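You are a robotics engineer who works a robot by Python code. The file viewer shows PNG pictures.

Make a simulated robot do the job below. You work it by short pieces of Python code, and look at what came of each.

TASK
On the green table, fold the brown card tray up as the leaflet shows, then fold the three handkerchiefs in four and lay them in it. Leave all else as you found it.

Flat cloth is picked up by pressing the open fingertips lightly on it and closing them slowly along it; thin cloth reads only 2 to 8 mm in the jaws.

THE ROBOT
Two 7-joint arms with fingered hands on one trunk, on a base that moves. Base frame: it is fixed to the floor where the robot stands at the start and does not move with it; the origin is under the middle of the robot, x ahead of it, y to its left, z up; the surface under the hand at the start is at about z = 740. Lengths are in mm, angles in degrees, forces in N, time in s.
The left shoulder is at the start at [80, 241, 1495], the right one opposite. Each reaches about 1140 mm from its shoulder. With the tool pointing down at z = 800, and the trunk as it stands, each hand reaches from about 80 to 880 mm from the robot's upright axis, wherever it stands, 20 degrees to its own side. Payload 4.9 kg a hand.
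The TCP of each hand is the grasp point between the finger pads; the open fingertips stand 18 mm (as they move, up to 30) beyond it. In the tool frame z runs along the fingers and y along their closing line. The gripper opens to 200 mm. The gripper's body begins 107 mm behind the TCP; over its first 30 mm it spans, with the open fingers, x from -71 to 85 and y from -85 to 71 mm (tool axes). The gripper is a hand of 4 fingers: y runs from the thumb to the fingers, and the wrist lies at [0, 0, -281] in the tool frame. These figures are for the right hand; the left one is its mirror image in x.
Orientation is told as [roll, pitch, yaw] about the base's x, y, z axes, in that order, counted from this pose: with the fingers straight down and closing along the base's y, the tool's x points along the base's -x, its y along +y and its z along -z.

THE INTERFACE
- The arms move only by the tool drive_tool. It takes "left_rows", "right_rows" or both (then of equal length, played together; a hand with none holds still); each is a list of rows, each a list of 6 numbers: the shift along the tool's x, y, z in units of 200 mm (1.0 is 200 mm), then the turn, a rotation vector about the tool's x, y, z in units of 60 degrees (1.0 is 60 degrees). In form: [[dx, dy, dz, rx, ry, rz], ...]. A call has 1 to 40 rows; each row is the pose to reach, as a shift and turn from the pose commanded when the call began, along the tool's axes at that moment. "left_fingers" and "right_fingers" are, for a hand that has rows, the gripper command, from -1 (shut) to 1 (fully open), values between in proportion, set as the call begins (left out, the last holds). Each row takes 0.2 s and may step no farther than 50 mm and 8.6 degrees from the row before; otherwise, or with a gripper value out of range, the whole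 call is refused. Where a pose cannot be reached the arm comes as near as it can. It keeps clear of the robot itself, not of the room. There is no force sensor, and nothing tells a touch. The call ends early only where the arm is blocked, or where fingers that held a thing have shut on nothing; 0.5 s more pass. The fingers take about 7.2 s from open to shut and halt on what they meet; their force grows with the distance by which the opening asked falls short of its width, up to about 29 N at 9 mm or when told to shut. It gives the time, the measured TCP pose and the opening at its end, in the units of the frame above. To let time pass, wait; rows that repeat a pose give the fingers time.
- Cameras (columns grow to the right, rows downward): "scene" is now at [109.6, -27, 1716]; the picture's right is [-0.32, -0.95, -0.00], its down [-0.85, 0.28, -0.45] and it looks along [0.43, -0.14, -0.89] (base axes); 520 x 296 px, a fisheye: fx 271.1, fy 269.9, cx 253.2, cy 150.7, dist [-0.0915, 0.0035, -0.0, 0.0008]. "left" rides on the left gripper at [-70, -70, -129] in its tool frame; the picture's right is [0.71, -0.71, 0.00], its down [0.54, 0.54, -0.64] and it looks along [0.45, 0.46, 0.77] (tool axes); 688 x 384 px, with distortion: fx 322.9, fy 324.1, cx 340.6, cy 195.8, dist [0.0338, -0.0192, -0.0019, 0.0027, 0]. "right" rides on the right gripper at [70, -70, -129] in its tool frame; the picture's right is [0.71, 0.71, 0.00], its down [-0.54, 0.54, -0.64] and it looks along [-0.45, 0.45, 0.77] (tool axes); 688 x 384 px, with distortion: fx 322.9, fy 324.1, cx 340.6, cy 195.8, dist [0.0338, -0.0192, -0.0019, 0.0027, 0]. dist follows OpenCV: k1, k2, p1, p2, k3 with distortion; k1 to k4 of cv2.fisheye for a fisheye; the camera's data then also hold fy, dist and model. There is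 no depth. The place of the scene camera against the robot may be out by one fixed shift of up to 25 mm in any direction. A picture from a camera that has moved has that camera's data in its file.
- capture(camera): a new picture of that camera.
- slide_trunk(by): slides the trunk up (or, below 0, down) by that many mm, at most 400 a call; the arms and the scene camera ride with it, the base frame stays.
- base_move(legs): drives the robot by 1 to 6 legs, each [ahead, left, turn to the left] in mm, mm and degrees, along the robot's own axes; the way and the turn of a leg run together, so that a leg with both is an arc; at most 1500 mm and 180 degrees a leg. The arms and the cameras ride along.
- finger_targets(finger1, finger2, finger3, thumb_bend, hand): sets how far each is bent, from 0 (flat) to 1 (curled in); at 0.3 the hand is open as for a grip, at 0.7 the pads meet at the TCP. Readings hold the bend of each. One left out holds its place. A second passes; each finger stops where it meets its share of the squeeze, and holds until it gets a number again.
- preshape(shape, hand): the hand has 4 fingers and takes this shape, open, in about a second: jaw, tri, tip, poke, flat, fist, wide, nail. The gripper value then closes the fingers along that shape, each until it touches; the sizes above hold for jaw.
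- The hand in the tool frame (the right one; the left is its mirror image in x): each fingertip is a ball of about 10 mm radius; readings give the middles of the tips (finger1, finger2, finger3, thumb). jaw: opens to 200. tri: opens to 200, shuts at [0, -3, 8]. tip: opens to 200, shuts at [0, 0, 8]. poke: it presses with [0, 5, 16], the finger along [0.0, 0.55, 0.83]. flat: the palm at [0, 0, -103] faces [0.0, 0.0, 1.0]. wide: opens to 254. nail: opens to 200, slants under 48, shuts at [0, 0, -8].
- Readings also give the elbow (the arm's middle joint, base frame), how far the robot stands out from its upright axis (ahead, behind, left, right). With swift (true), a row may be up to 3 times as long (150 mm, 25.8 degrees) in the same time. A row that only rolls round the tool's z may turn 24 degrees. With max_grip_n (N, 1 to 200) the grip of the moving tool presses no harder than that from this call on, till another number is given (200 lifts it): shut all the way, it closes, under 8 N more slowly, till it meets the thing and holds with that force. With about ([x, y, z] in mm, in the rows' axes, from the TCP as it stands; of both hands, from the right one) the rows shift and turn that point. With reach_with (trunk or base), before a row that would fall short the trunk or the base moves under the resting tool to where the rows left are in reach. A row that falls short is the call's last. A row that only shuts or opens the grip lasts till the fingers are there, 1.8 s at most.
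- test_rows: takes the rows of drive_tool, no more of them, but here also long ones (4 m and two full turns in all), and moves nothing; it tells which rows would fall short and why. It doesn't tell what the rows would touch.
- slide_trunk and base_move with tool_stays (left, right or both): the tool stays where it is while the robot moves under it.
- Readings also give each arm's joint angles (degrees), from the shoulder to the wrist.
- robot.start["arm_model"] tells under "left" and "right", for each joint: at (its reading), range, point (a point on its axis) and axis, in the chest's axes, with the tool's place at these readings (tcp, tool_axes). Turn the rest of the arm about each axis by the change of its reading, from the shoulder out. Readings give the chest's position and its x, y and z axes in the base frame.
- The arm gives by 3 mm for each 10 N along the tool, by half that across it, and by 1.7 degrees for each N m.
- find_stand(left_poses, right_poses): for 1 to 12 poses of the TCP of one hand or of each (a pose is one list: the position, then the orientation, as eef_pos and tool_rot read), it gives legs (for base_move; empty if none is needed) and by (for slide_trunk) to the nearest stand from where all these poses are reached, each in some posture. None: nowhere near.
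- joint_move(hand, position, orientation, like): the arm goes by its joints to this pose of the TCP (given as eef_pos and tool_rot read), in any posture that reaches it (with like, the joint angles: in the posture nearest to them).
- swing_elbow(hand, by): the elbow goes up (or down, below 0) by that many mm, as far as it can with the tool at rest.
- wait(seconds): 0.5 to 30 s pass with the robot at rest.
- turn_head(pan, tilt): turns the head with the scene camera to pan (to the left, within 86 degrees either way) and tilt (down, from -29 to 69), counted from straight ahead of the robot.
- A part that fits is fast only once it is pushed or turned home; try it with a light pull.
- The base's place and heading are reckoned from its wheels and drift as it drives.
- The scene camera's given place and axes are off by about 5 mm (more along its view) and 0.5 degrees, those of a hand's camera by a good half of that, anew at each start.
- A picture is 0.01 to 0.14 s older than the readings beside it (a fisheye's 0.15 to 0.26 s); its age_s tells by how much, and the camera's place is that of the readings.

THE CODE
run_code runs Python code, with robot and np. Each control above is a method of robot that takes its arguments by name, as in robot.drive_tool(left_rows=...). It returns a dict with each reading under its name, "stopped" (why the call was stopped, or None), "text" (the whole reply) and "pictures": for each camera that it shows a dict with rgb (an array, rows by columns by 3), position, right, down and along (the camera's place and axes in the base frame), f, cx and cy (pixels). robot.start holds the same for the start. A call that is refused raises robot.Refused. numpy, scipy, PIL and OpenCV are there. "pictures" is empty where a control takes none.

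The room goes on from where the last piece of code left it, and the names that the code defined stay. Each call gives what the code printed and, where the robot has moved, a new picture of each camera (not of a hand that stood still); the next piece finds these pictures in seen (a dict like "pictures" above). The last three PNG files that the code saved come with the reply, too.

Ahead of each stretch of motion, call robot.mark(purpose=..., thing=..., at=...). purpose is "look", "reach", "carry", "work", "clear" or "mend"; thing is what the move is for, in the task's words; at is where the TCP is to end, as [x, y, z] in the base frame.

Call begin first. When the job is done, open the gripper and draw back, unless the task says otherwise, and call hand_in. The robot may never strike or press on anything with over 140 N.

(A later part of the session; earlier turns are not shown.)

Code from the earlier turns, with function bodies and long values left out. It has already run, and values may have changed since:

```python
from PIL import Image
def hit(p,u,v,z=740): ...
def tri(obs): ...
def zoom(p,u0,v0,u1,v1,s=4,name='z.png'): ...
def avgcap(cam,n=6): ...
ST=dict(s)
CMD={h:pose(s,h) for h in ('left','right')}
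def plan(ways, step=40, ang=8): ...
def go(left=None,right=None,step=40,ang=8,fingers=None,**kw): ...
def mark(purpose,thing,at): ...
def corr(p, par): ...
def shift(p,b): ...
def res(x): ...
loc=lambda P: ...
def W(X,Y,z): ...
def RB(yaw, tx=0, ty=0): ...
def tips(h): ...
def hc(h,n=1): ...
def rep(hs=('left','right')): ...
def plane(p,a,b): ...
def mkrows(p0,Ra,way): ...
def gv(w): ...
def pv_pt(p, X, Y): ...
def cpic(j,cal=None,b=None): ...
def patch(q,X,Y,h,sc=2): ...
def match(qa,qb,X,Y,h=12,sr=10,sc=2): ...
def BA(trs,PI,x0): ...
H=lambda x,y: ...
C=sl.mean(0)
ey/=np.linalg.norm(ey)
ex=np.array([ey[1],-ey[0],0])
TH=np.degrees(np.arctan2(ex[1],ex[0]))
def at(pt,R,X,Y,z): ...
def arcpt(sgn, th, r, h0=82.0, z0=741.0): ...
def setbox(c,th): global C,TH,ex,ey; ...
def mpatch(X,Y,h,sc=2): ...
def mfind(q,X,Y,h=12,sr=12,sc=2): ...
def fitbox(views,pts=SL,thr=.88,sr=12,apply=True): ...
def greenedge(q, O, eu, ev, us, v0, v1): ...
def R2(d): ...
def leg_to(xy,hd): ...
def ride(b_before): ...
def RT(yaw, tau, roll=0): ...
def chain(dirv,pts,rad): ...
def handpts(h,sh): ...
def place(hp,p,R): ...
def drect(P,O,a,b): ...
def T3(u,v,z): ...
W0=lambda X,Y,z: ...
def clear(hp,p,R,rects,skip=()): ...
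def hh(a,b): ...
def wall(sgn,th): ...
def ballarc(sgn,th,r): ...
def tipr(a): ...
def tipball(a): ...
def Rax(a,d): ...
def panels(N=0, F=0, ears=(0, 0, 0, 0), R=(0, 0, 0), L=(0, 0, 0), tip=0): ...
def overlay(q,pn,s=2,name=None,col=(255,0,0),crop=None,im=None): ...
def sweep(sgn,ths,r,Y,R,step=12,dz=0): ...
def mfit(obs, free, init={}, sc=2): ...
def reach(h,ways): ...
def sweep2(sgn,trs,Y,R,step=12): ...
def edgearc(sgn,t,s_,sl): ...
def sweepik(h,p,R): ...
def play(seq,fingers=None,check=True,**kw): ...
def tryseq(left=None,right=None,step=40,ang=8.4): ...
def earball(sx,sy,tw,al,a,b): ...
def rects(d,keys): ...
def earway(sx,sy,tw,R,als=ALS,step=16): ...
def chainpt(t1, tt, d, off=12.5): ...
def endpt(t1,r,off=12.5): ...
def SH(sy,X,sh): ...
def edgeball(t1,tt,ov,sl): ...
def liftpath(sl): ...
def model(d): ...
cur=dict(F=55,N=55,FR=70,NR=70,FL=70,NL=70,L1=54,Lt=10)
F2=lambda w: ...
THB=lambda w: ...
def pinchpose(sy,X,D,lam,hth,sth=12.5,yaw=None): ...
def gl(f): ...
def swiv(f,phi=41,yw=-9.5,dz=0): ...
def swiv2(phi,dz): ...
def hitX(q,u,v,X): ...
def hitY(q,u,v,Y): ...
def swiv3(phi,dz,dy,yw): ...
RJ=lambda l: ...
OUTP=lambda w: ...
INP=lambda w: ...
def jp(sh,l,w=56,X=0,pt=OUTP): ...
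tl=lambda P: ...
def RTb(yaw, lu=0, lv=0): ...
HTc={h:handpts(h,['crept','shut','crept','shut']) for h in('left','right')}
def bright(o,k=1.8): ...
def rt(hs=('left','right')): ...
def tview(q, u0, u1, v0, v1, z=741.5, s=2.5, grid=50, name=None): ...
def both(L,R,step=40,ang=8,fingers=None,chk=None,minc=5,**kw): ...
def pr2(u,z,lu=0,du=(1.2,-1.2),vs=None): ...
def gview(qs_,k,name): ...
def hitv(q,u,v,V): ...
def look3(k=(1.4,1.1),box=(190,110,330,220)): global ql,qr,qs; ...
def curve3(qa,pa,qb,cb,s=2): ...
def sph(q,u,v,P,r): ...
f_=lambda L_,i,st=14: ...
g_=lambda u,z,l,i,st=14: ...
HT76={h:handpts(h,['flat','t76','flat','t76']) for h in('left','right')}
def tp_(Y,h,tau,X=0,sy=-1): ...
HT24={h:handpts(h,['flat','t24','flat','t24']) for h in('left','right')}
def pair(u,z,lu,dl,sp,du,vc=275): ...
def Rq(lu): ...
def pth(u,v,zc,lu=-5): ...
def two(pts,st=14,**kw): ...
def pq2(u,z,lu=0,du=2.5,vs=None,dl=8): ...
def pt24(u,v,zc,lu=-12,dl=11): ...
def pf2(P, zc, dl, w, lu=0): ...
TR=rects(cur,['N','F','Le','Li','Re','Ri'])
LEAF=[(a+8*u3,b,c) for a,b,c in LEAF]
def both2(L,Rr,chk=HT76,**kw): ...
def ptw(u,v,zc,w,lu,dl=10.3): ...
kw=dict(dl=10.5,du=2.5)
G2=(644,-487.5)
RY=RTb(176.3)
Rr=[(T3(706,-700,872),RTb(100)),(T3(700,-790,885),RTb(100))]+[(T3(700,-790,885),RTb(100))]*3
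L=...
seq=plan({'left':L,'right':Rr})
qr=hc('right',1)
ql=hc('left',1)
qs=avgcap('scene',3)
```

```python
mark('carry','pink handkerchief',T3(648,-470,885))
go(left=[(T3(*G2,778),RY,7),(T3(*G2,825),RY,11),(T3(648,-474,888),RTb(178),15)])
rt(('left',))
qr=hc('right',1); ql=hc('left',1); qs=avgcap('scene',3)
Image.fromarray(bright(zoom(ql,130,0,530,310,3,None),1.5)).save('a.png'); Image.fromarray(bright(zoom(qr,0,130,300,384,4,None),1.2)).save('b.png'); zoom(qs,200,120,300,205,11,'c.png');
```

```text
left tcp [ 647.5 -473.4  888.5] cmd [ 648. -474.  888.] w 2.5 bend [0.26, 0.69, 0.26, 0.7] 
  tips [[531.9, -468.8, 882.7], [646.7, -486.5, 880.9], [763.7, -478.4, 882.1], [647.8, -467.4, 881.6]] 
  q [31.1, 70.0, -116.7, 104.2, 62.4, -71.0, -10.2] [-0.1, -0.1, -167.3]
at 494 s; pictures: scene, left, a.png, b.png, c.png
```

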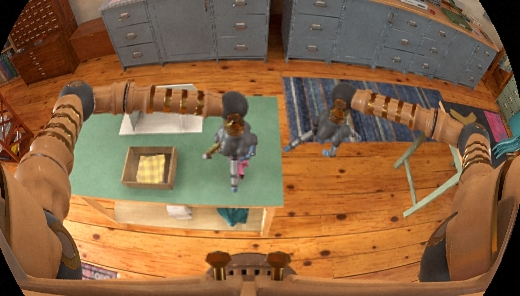

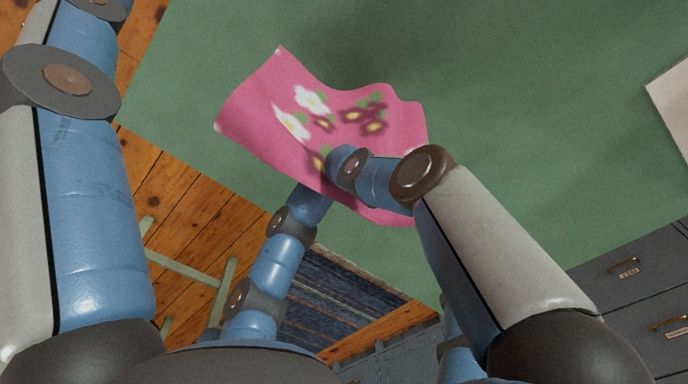

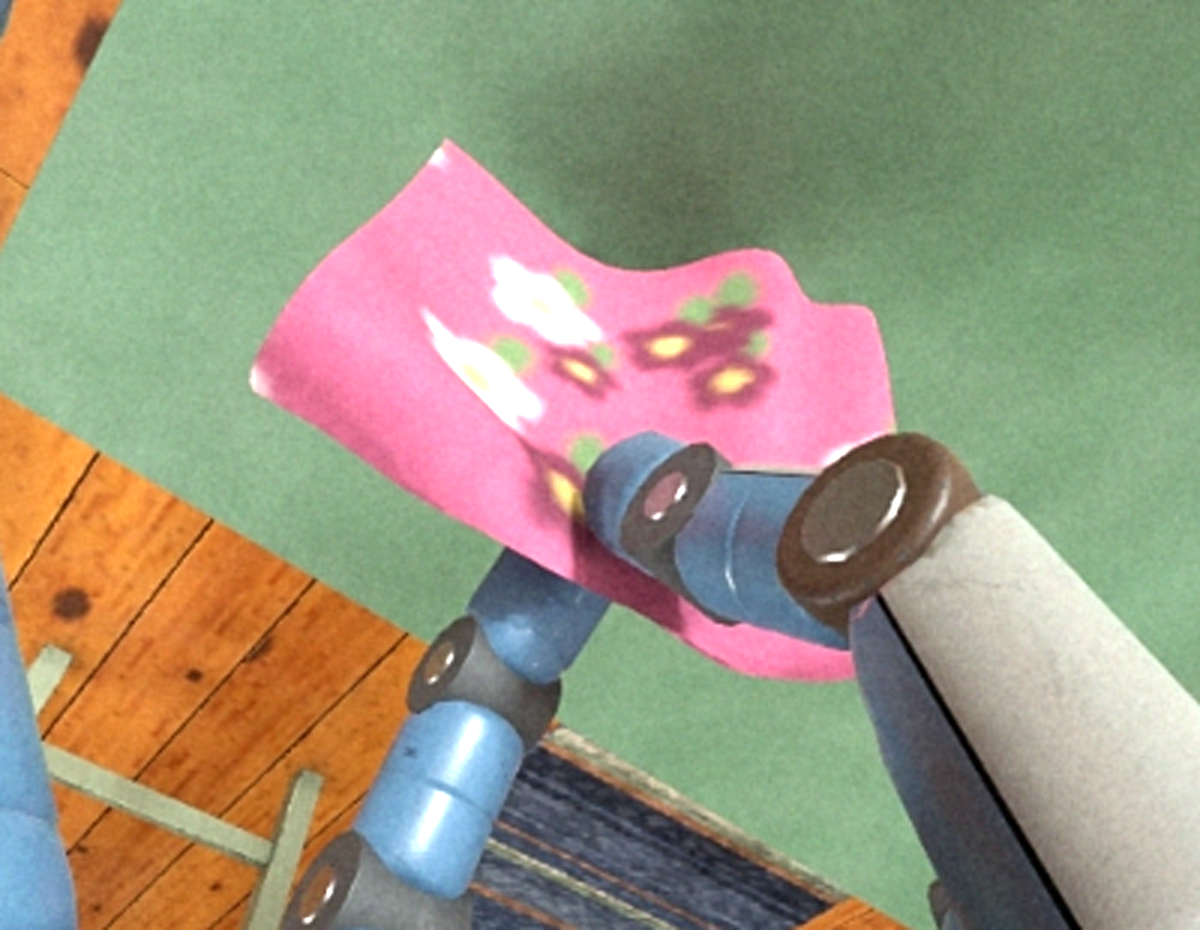

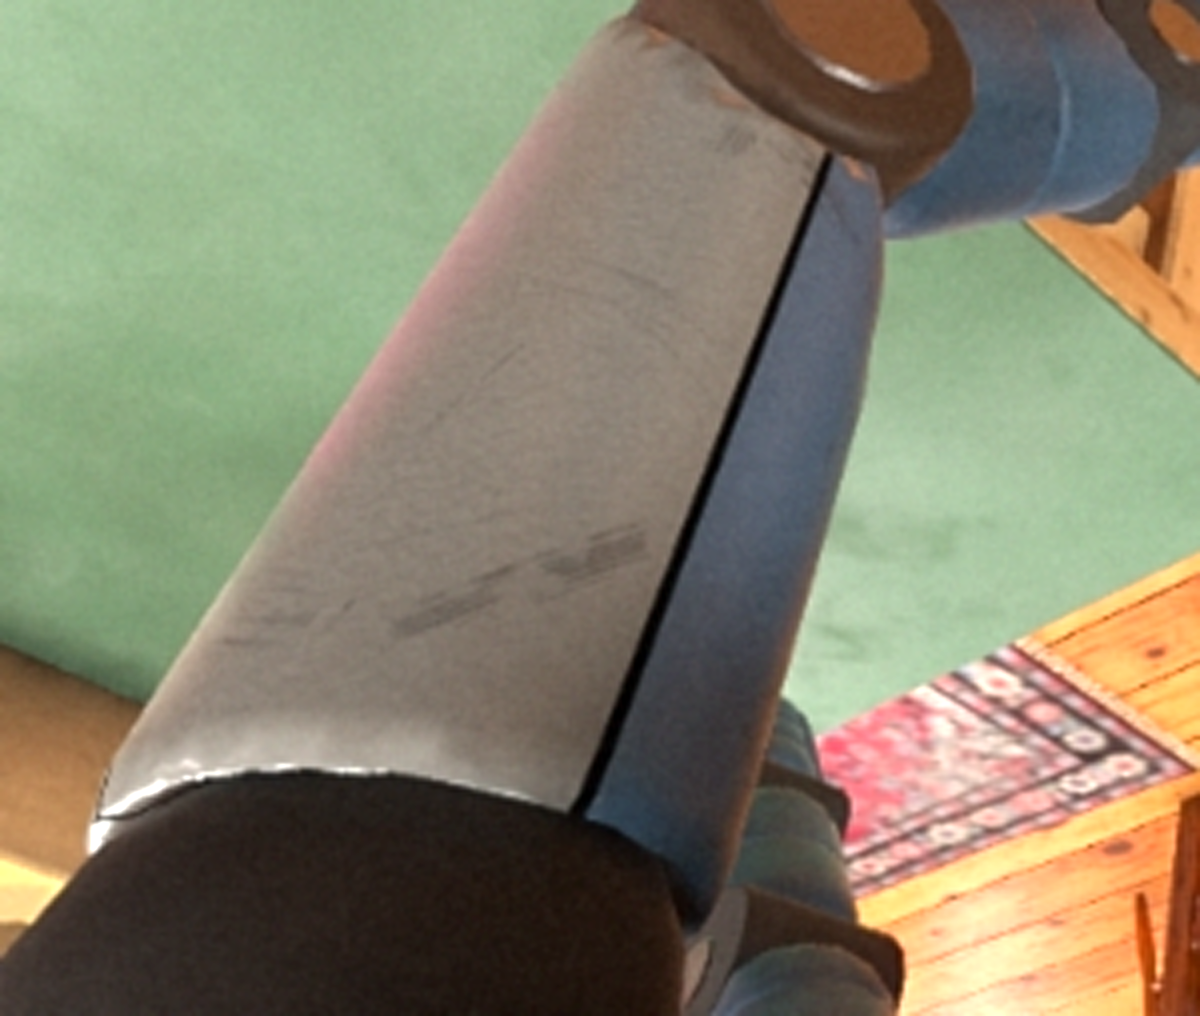

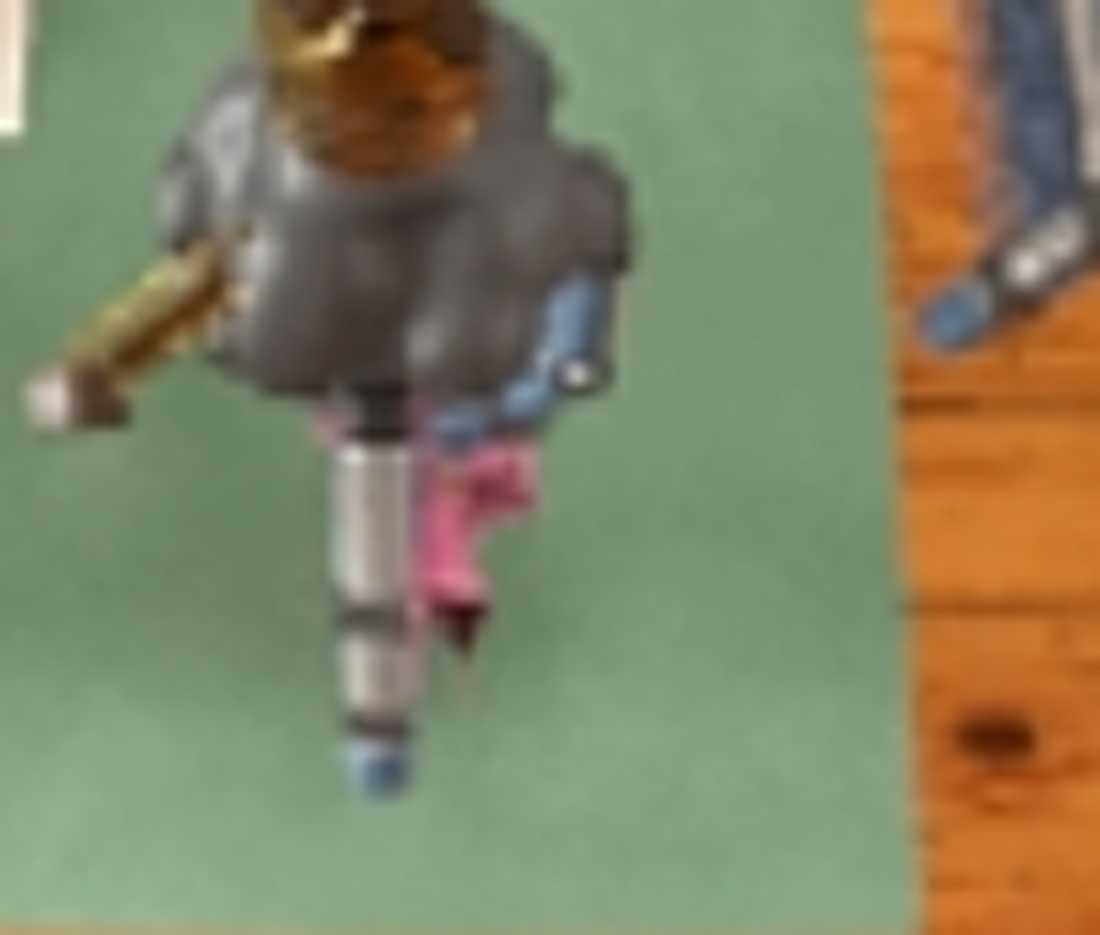

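```python
tq=lambda Y,h,tau,X=0: tp_(-Y,h,tau,X,sy=1)
IN=[(190,134,0,36),(128,120,7,16)]
ways=[tq(*x[:3])+(x[3],) for x in IN]
print([clear(HTc['left'],*w[:2],TR) for w in ways],[clear(HTc['left'],*w[:2],LEAF) for w in ways])
mark('carry','pink handkerchief',tq(-30,42,8)[0])
go(left=ways)
ql=hc('left',3); qs=avgcap('scene',2)
overlay(ql,model(cur),2,'a.png',im=bright(zoom(ql,0,0,688,384,2,None),1.6))
zoom(qs,110,120,230,210,8,'b.png');
```

```text
[(np.float64(93.9), np.str_('th')), (np.float64(49.8), np.str_('th'))] [(np.float64(128.9), np.str_('f3')), (np.float64(135.0), np.str_('f3'))]
at 498 s; pictures: scene, left, a.png, b.png
```

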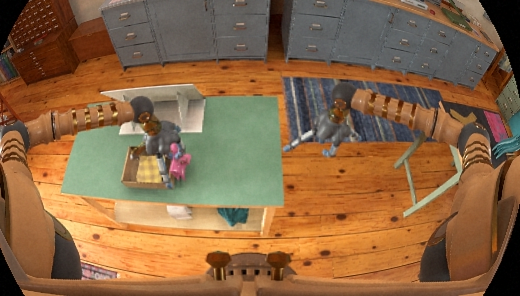

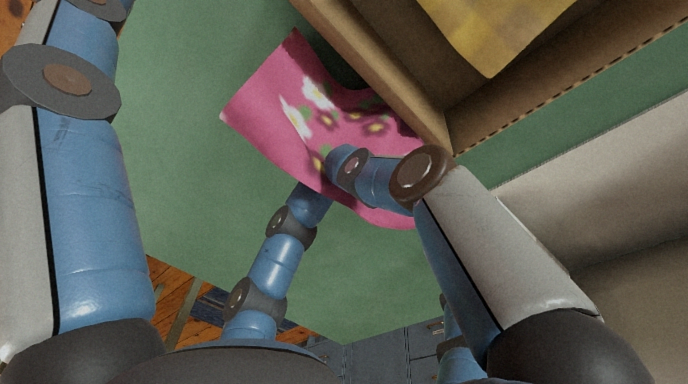

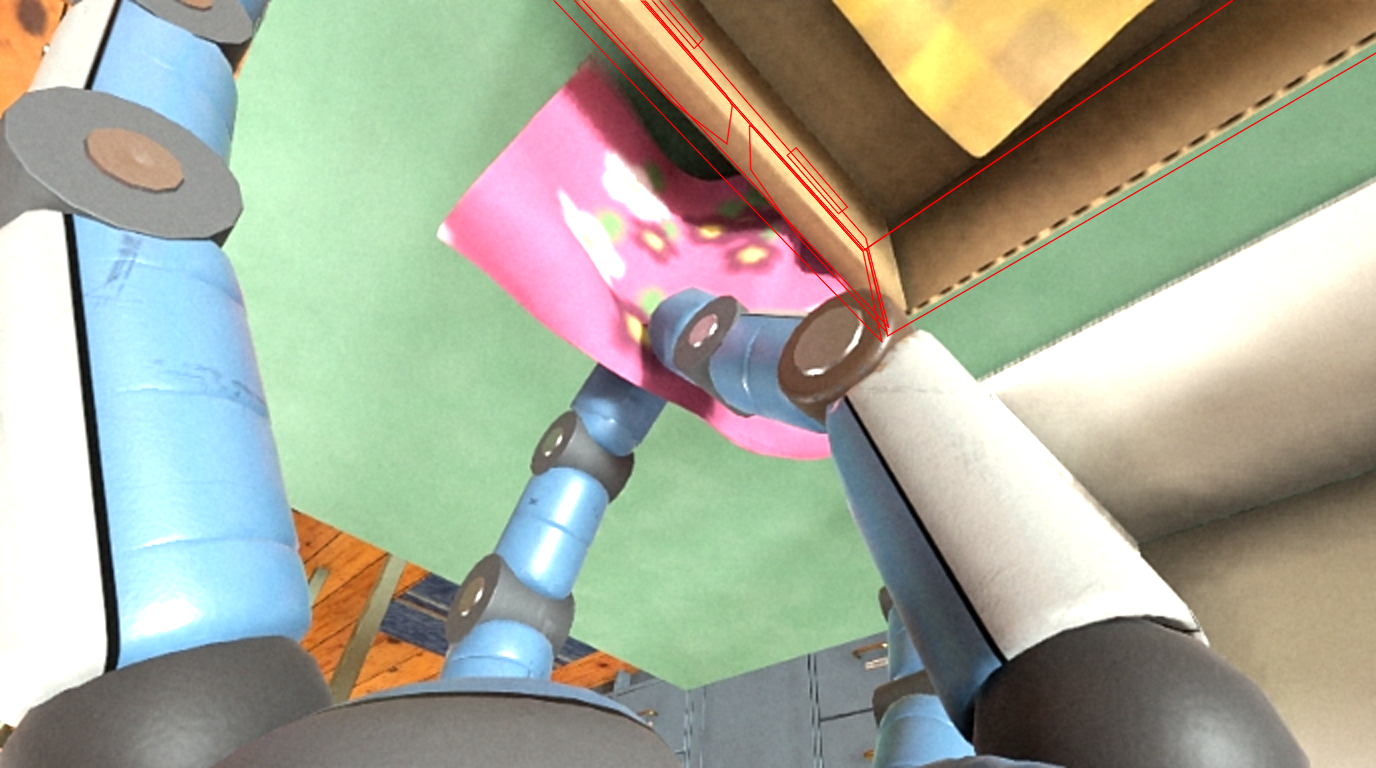

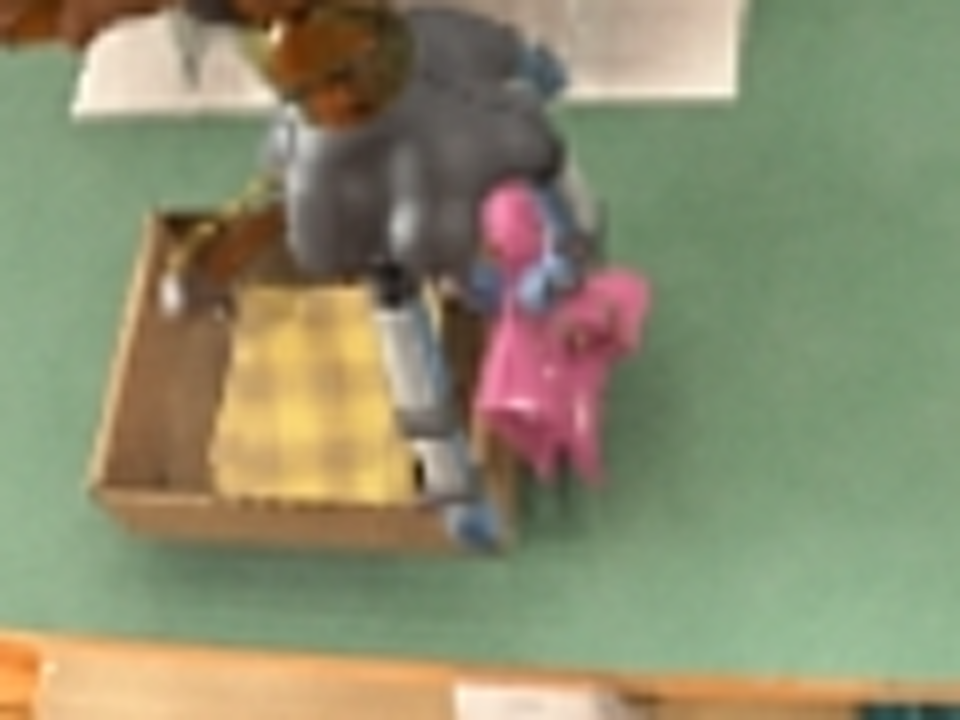

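```python
o=lambda k,x,y:(ql,k,(x,y))
obs=[o(('F',1,2),912,314),o(('F',1,2),1130,184),o(('F',1,2),1370,40),o(('F',0,3),890,226),o(('F',0,3),1200,10),
     o(('Re',2,3),578,0),o(('Re',2,3),700,133),o(('Re',2,3),830,270),o(('Ri',2,3),700,0),o(('Ri',2,3),880,212),o(('F',1),908,316)]
d=mfit(obs,['x','y','yaw'],cur,sc=2)
overlay(ql,model(d),2,'a.png',im=bright(zoom(ql,0,0,688,384,2,None),1.6));
```

```text
{'F': 88.0, 'N': 88.0, 'FR': 90.0, 'NR': 90.0, 'FL': 90.0, 'NL': 90.0, 'L1': 90.0, 'Lt': 180.0, 'R1': 90.0, 'Rt': 180.0, 'x': -4.4, 'y': 7.4, 'yaw': 1.3} res 3.8
at 498 s; pictures: a.png
```

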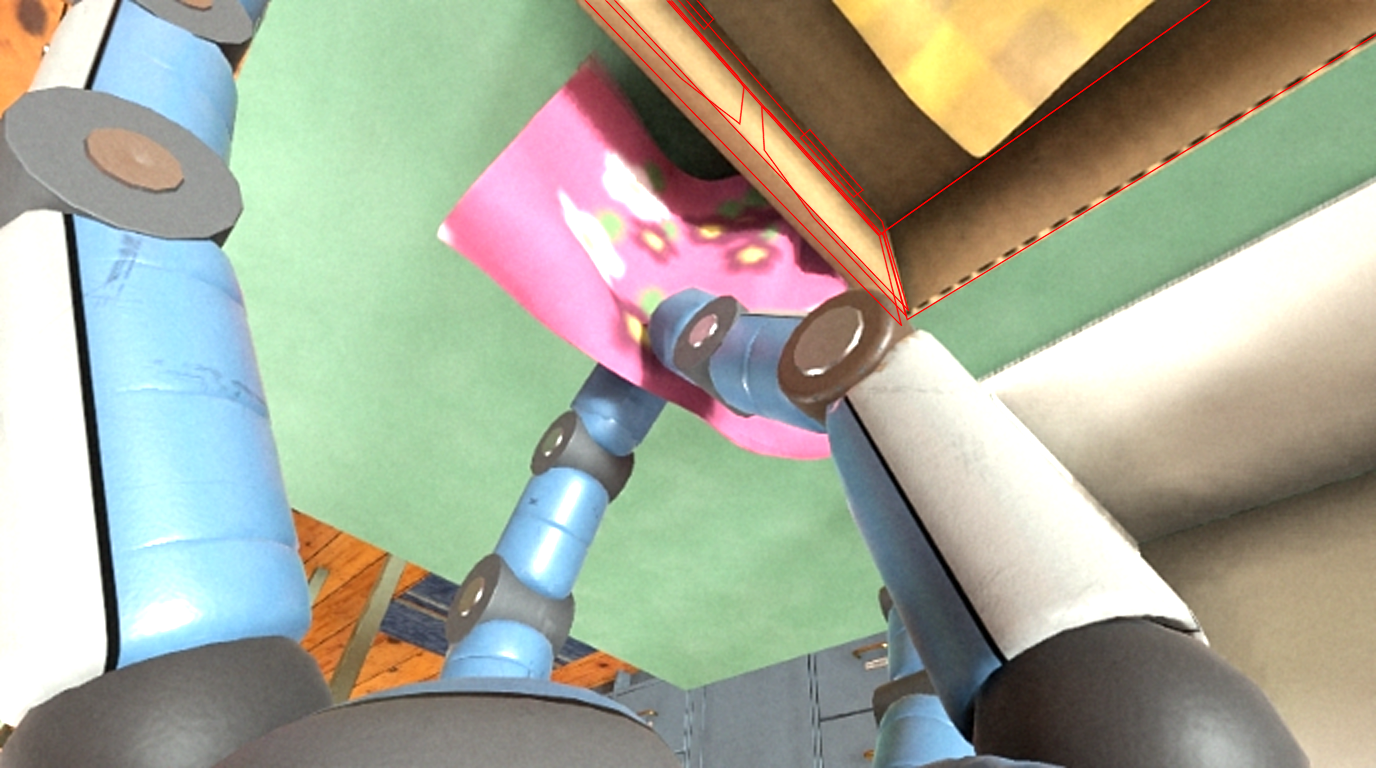

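```python
setbox(C-4*ex+7*ey,TH+0.8); TR=rects(cur,['N','F','Le','Li','Re','Ri'])
ways=[tq(*x,X=-1)+(12,) for x in [(98,99,14),(70,84,18),(40,69,20),(10,56,18),(-18,48,12),(-36,43,7)]]
print([clear(HTc['left'],*w[:2],TR) for w in ways],min(clear(HTc['left'],*w[:2],LEAF) for w in ways))
go(left=ways)
ql=hc('left',1); qs=avgcap('scene',3)
overlay(ql,model(cur),2,'a.png',im=bright(zoom(ql,0,0,688,384,2,None),1.5))
zoom(qs,95,120,215,210,8,'b.png');
```

```text
[(np.float64(28.9), np.str_('th')), (np.float64(24.9), np.str_('f2')), (np.float64(22.9), np.str_('f3')), (np.float64(20.0), np.str_('f3')), (np.float64(19.1), np.str_('f3')), (np.float64(18.6), np.str_('f3'))] (np.float64(149.3), np.str_('f3'))
at 507 s; pictures: scene, left, a.png, b.png
```

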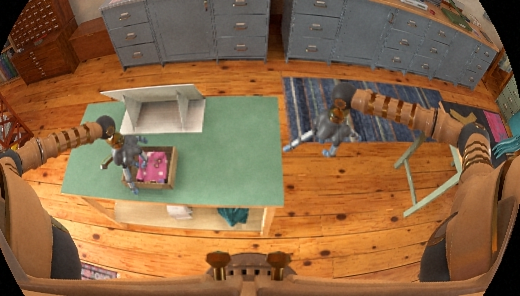

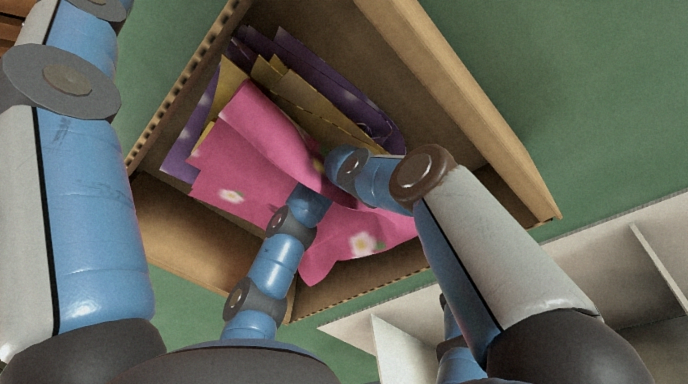

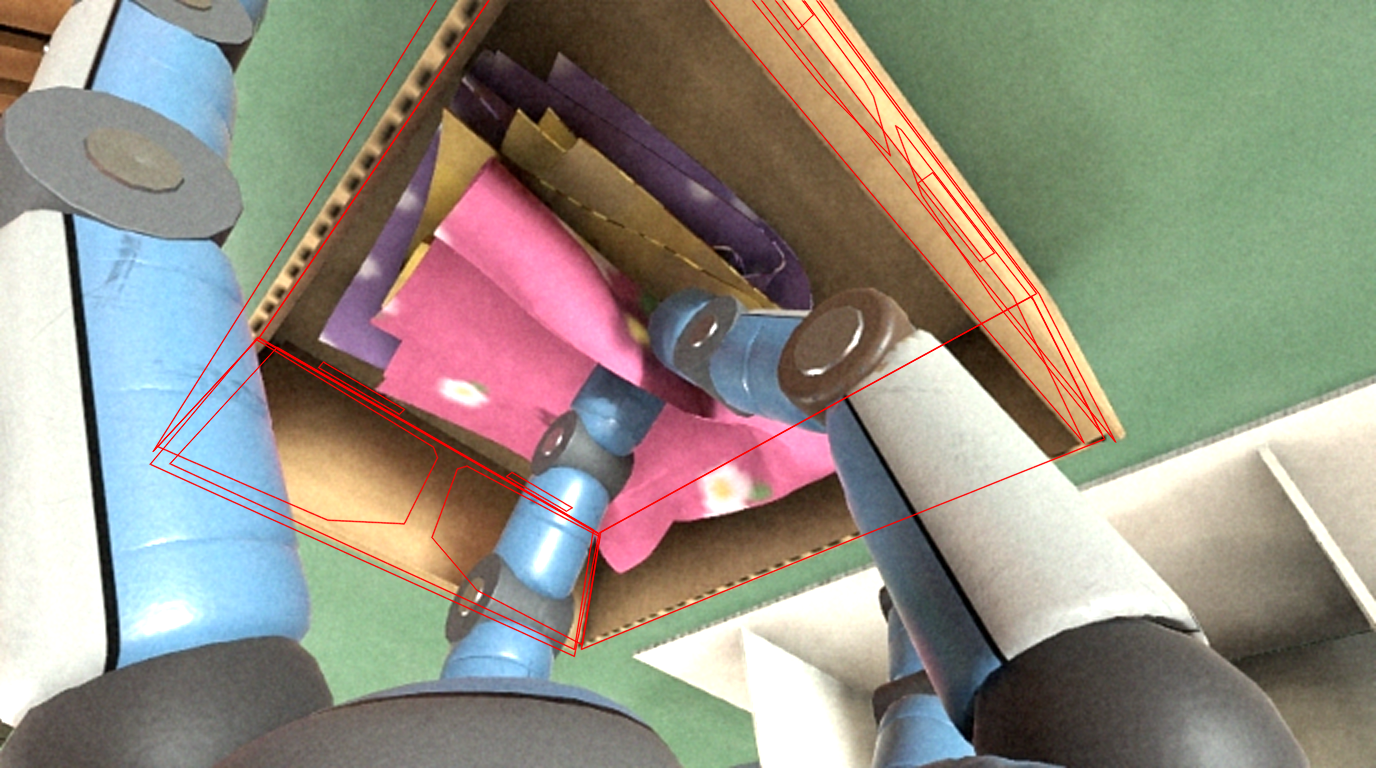

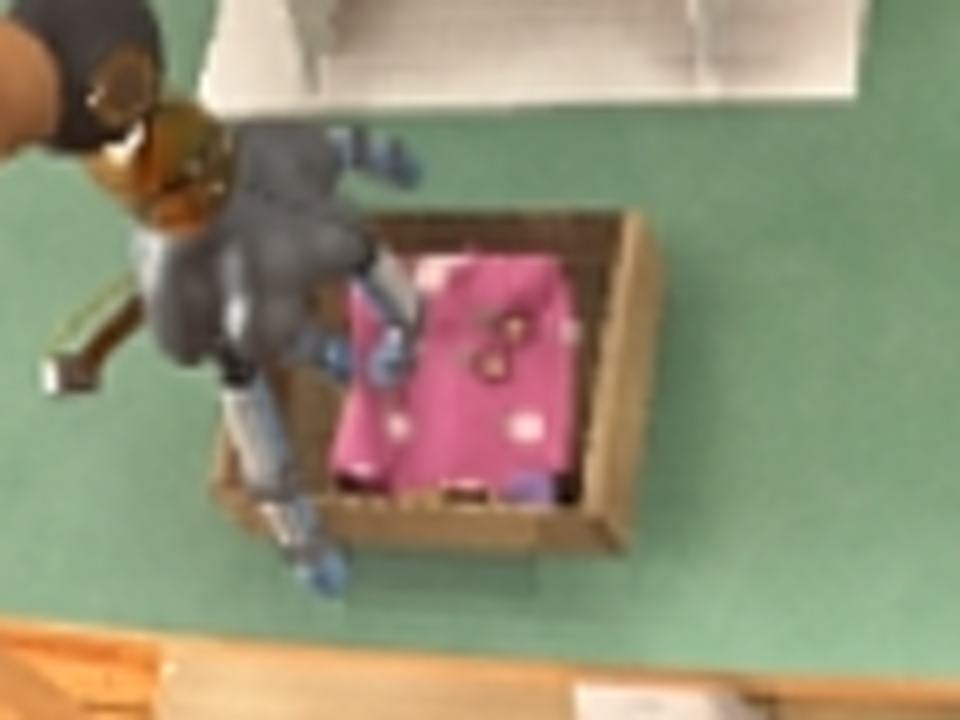

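```python
OUT=[(-37,42,6),(-37,42,6),(-38,42,6),(-47,44,2),(-58,50,-3),(-63,63,-5),(-59,90,-3),(-45,140,0)]
ways=[tq(*x,X=-1)+(9 if i<6 else 25,) for i,x in enumerate(OUT)]
print([clear(HT24['left'],*w[:2],TR) for w in ways],min(clear(HT24['left'],*w[:2],LEAF) for w in ways))
mark('clear','pink handkerchief',ways[-1][0])
try: go(left=ways,fingers={'left':gv(24)})
except RuntimeError as e: print(str(e)[-200:])
ql=hc('left',4); qs=avgcap('scene',6); q_pink=ql
Image.fromarray(bright(zoom(ql,0,0,688,384,2,None),1.5)).save('a.png')
zoom(qs,95,120,215,210,8,'b.png'); tview(ql,550,770,-230,30,z=765,s=4,grid=50,name='c.png');
```

```text
[(np.float64(12.9), np.str_('th')), (np.float64(12.9), np.str_('th')), (np.float64(12.4), np.str_('th')), (np.float64(11.9), np.str_('th')), (np.float64(8.3), np.str_('th')), (np.float64(7.3), np.str_('th')), (np.float64(27.3), np.str_('th')), (np.float64(77.1), np.str_('th'))] (np.float64(110.6), np.str_('f3'))
at 511 s; pictures: scene, left, a.png, b.png, c.png
```

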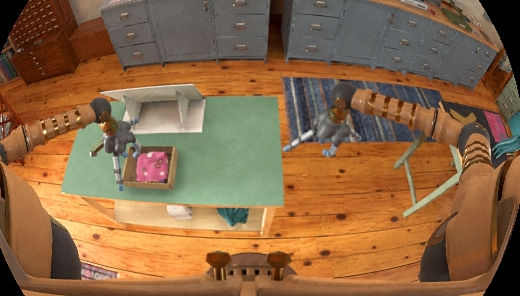

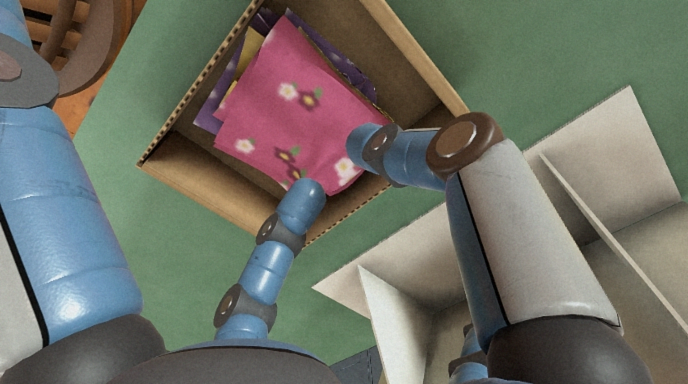

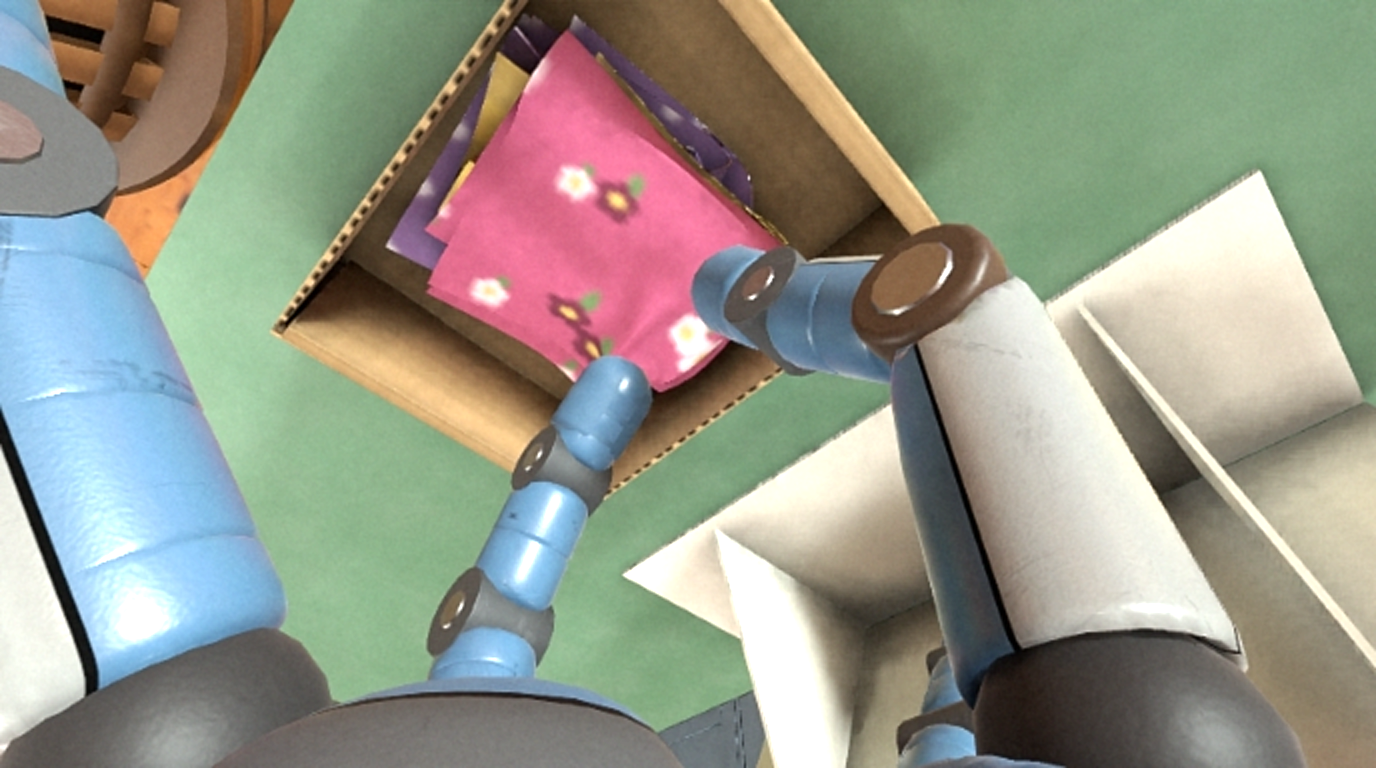

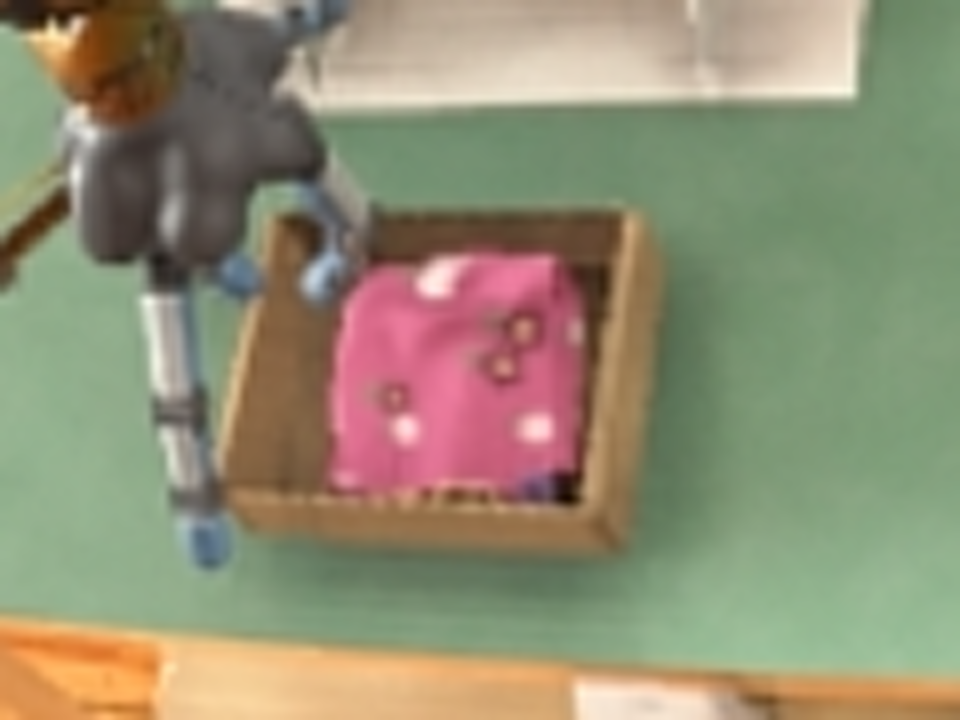

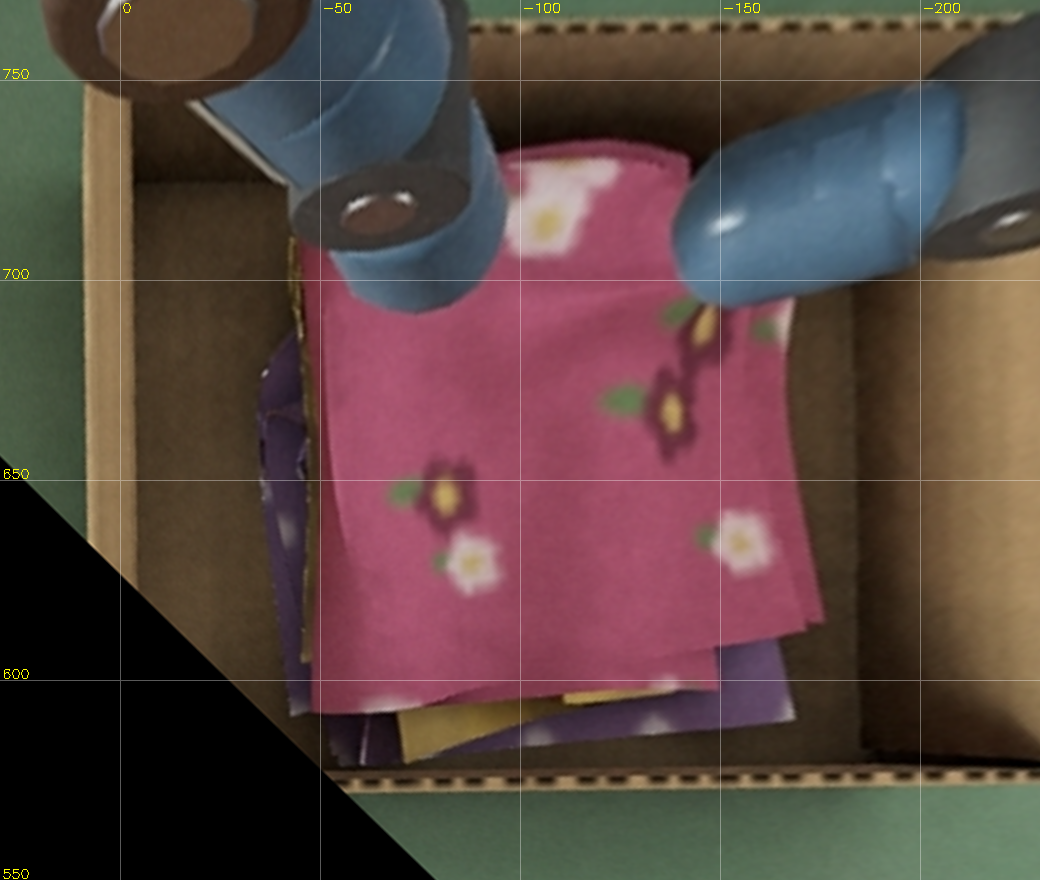

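```python
print('plate corners',tl(hit(ql,625/2,575/2,744)),tl(hit(ql,1257/2,171/2,744)))
# scene camera offset from the tray's top corners, then heights of marks on the pile
pn=model(cur); sc=lambda x,y:((x+.5)/8-.5+95,(y+.5)/8-.5+120)
offs=[]
for P,(x,y) in [(pn['F'][1],(628,207)),(pn['N'][1],(590,508)),(pn['N'][2],(213,488))]:
    offs.append(P-hit(qs,*sc(x,y),P[2]))
print(np.round(offs,1)); q2=dict(qs); q2['position']=qs['position']+np.mean(offs,0)
for nm,a,b in [('far flower',(686,338),(436,282)),('dark flower',(570,312),(502,366)),('white near right',(488,291),(536,427)),('white near left',(574,182),(405,430))]:
    X,e=tri([(ql,a[0]/2-.25,a[1]/2-.25),(q2,*sc(*b))]); print(nm,loc(X),np.round(e,1))
overlay(ql,model(cur),3,'a.png',im=bright(zoom(ql,0,0,688,384,3,None),1.6),crop=(120,0,500,270));
```

```text
plate corners [ 848.4 -297.1  744. ] [837.3 117.6 744. ]
[[-23.8 -23.5   0. ]
 [-24.  -20.3   0. ]
 [-25.2 -26.8  -0. ]]
far flower [ 47.8   3.3 786.8] [1.2 1.2]
dark flower [  9.8 -35.1 765. ] [1.3 1.3]
white near right [-22.  -57.3 758. ] [1. 1.]
white near left [-28.3  15.  765.4] [1.6 1.6]
at 511 s; pictures: a.png
```

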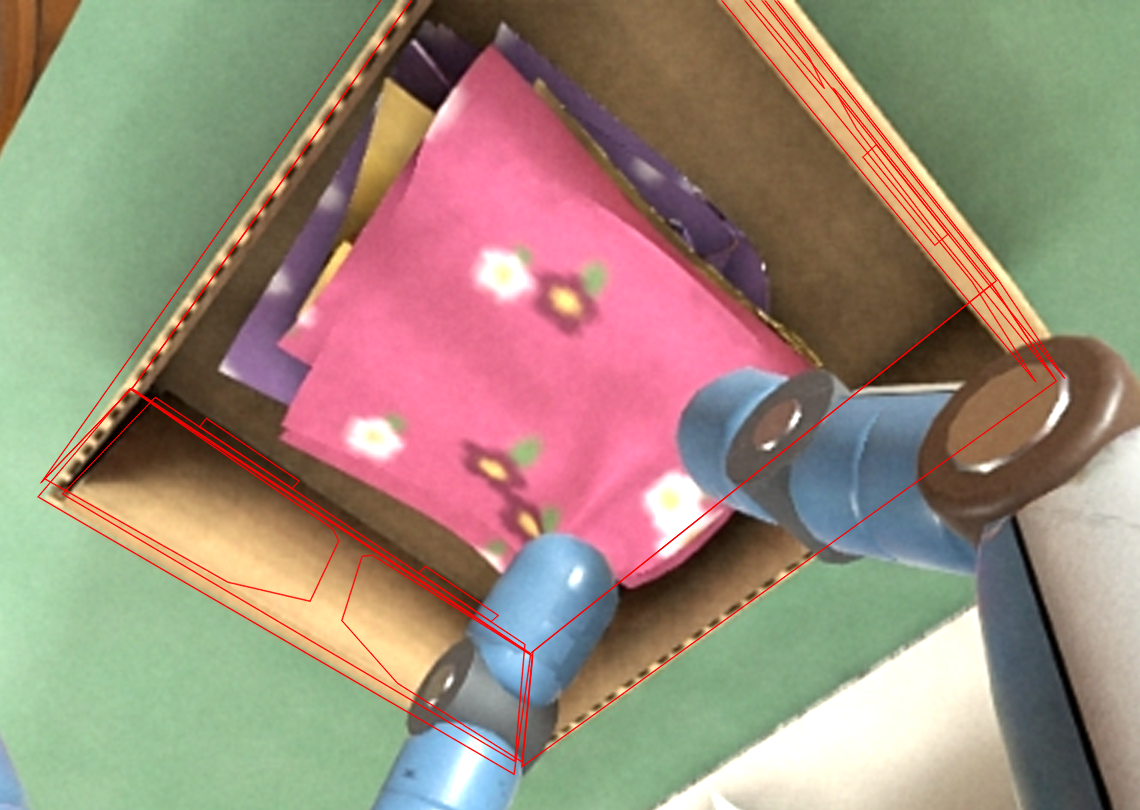

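```python
import inspect
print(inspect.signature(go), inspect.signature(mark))
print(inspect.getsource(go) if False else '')
pl=T3(560,-40,970); pr=T3(610,-790,950)
print(pl,pr, CMD['left'][0], CMD['right'][0])
mark('clear','card tray with the handkerchiefs',pl)
r=go(left=[(pl,CMD['left'][1])],right=[(pr,CMD['right'][1])],fingers={'left':1,'right':1})
try:
    print(r.get('stopped'), r.get('text')[:1500])
except Exception as e:
    print(r,e)
```

```text
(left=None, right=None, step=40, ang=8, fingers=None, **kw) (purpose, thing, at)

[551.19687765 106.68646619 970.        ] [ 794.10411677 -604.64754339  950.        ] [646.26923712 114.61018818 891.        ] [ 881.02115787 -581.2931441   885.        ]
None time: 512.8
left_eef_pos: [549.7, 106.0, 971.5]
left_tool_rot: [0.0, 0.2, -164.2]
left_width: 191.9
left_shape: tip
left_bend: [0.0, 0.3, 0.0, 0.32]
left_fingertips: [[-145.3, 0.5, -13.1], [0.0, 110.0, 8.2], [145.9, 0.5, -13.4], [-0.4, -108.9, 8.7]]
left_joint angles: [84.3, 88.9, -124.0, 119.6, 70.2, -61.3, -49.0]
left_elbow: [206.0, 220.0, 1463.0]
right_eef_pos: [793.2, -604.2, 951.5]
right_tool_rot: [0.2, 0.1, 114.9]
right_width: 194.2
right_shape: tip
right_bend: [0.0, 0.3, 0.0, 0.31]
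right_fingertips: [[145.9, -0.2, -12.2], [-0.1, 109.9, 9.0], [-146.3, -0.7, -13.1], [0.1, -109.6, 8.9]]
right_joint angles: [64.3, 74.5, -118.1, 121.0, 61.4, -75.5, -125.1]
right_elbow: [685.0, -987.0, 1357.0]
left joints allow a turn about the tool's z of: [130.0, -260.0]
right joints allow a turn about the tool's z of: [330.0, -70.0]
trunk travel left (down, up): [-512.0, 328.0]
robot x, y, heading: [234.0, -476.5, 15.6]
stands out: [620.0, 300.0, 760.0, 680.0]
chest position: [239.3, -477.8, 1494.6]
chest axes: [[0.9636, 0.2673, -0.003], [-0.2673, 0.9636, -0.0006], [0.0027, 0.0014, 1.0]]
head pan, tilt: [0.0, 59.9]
at 513 s; pictures: scene, right, left
```

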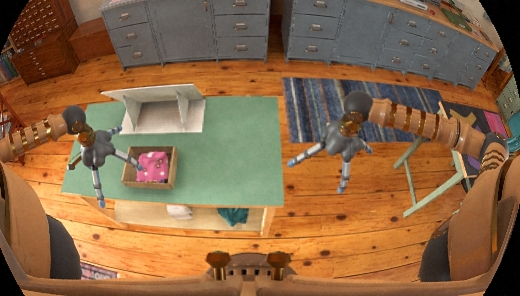

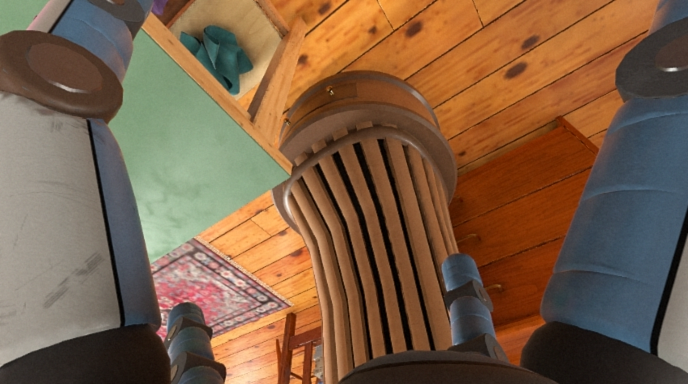

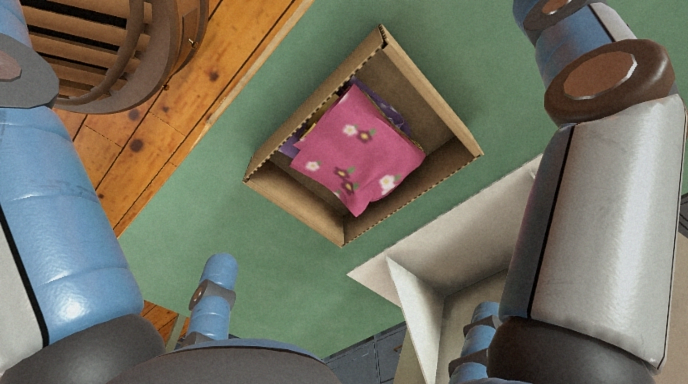

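Request:
hand_in()

```text
Handed in.
```

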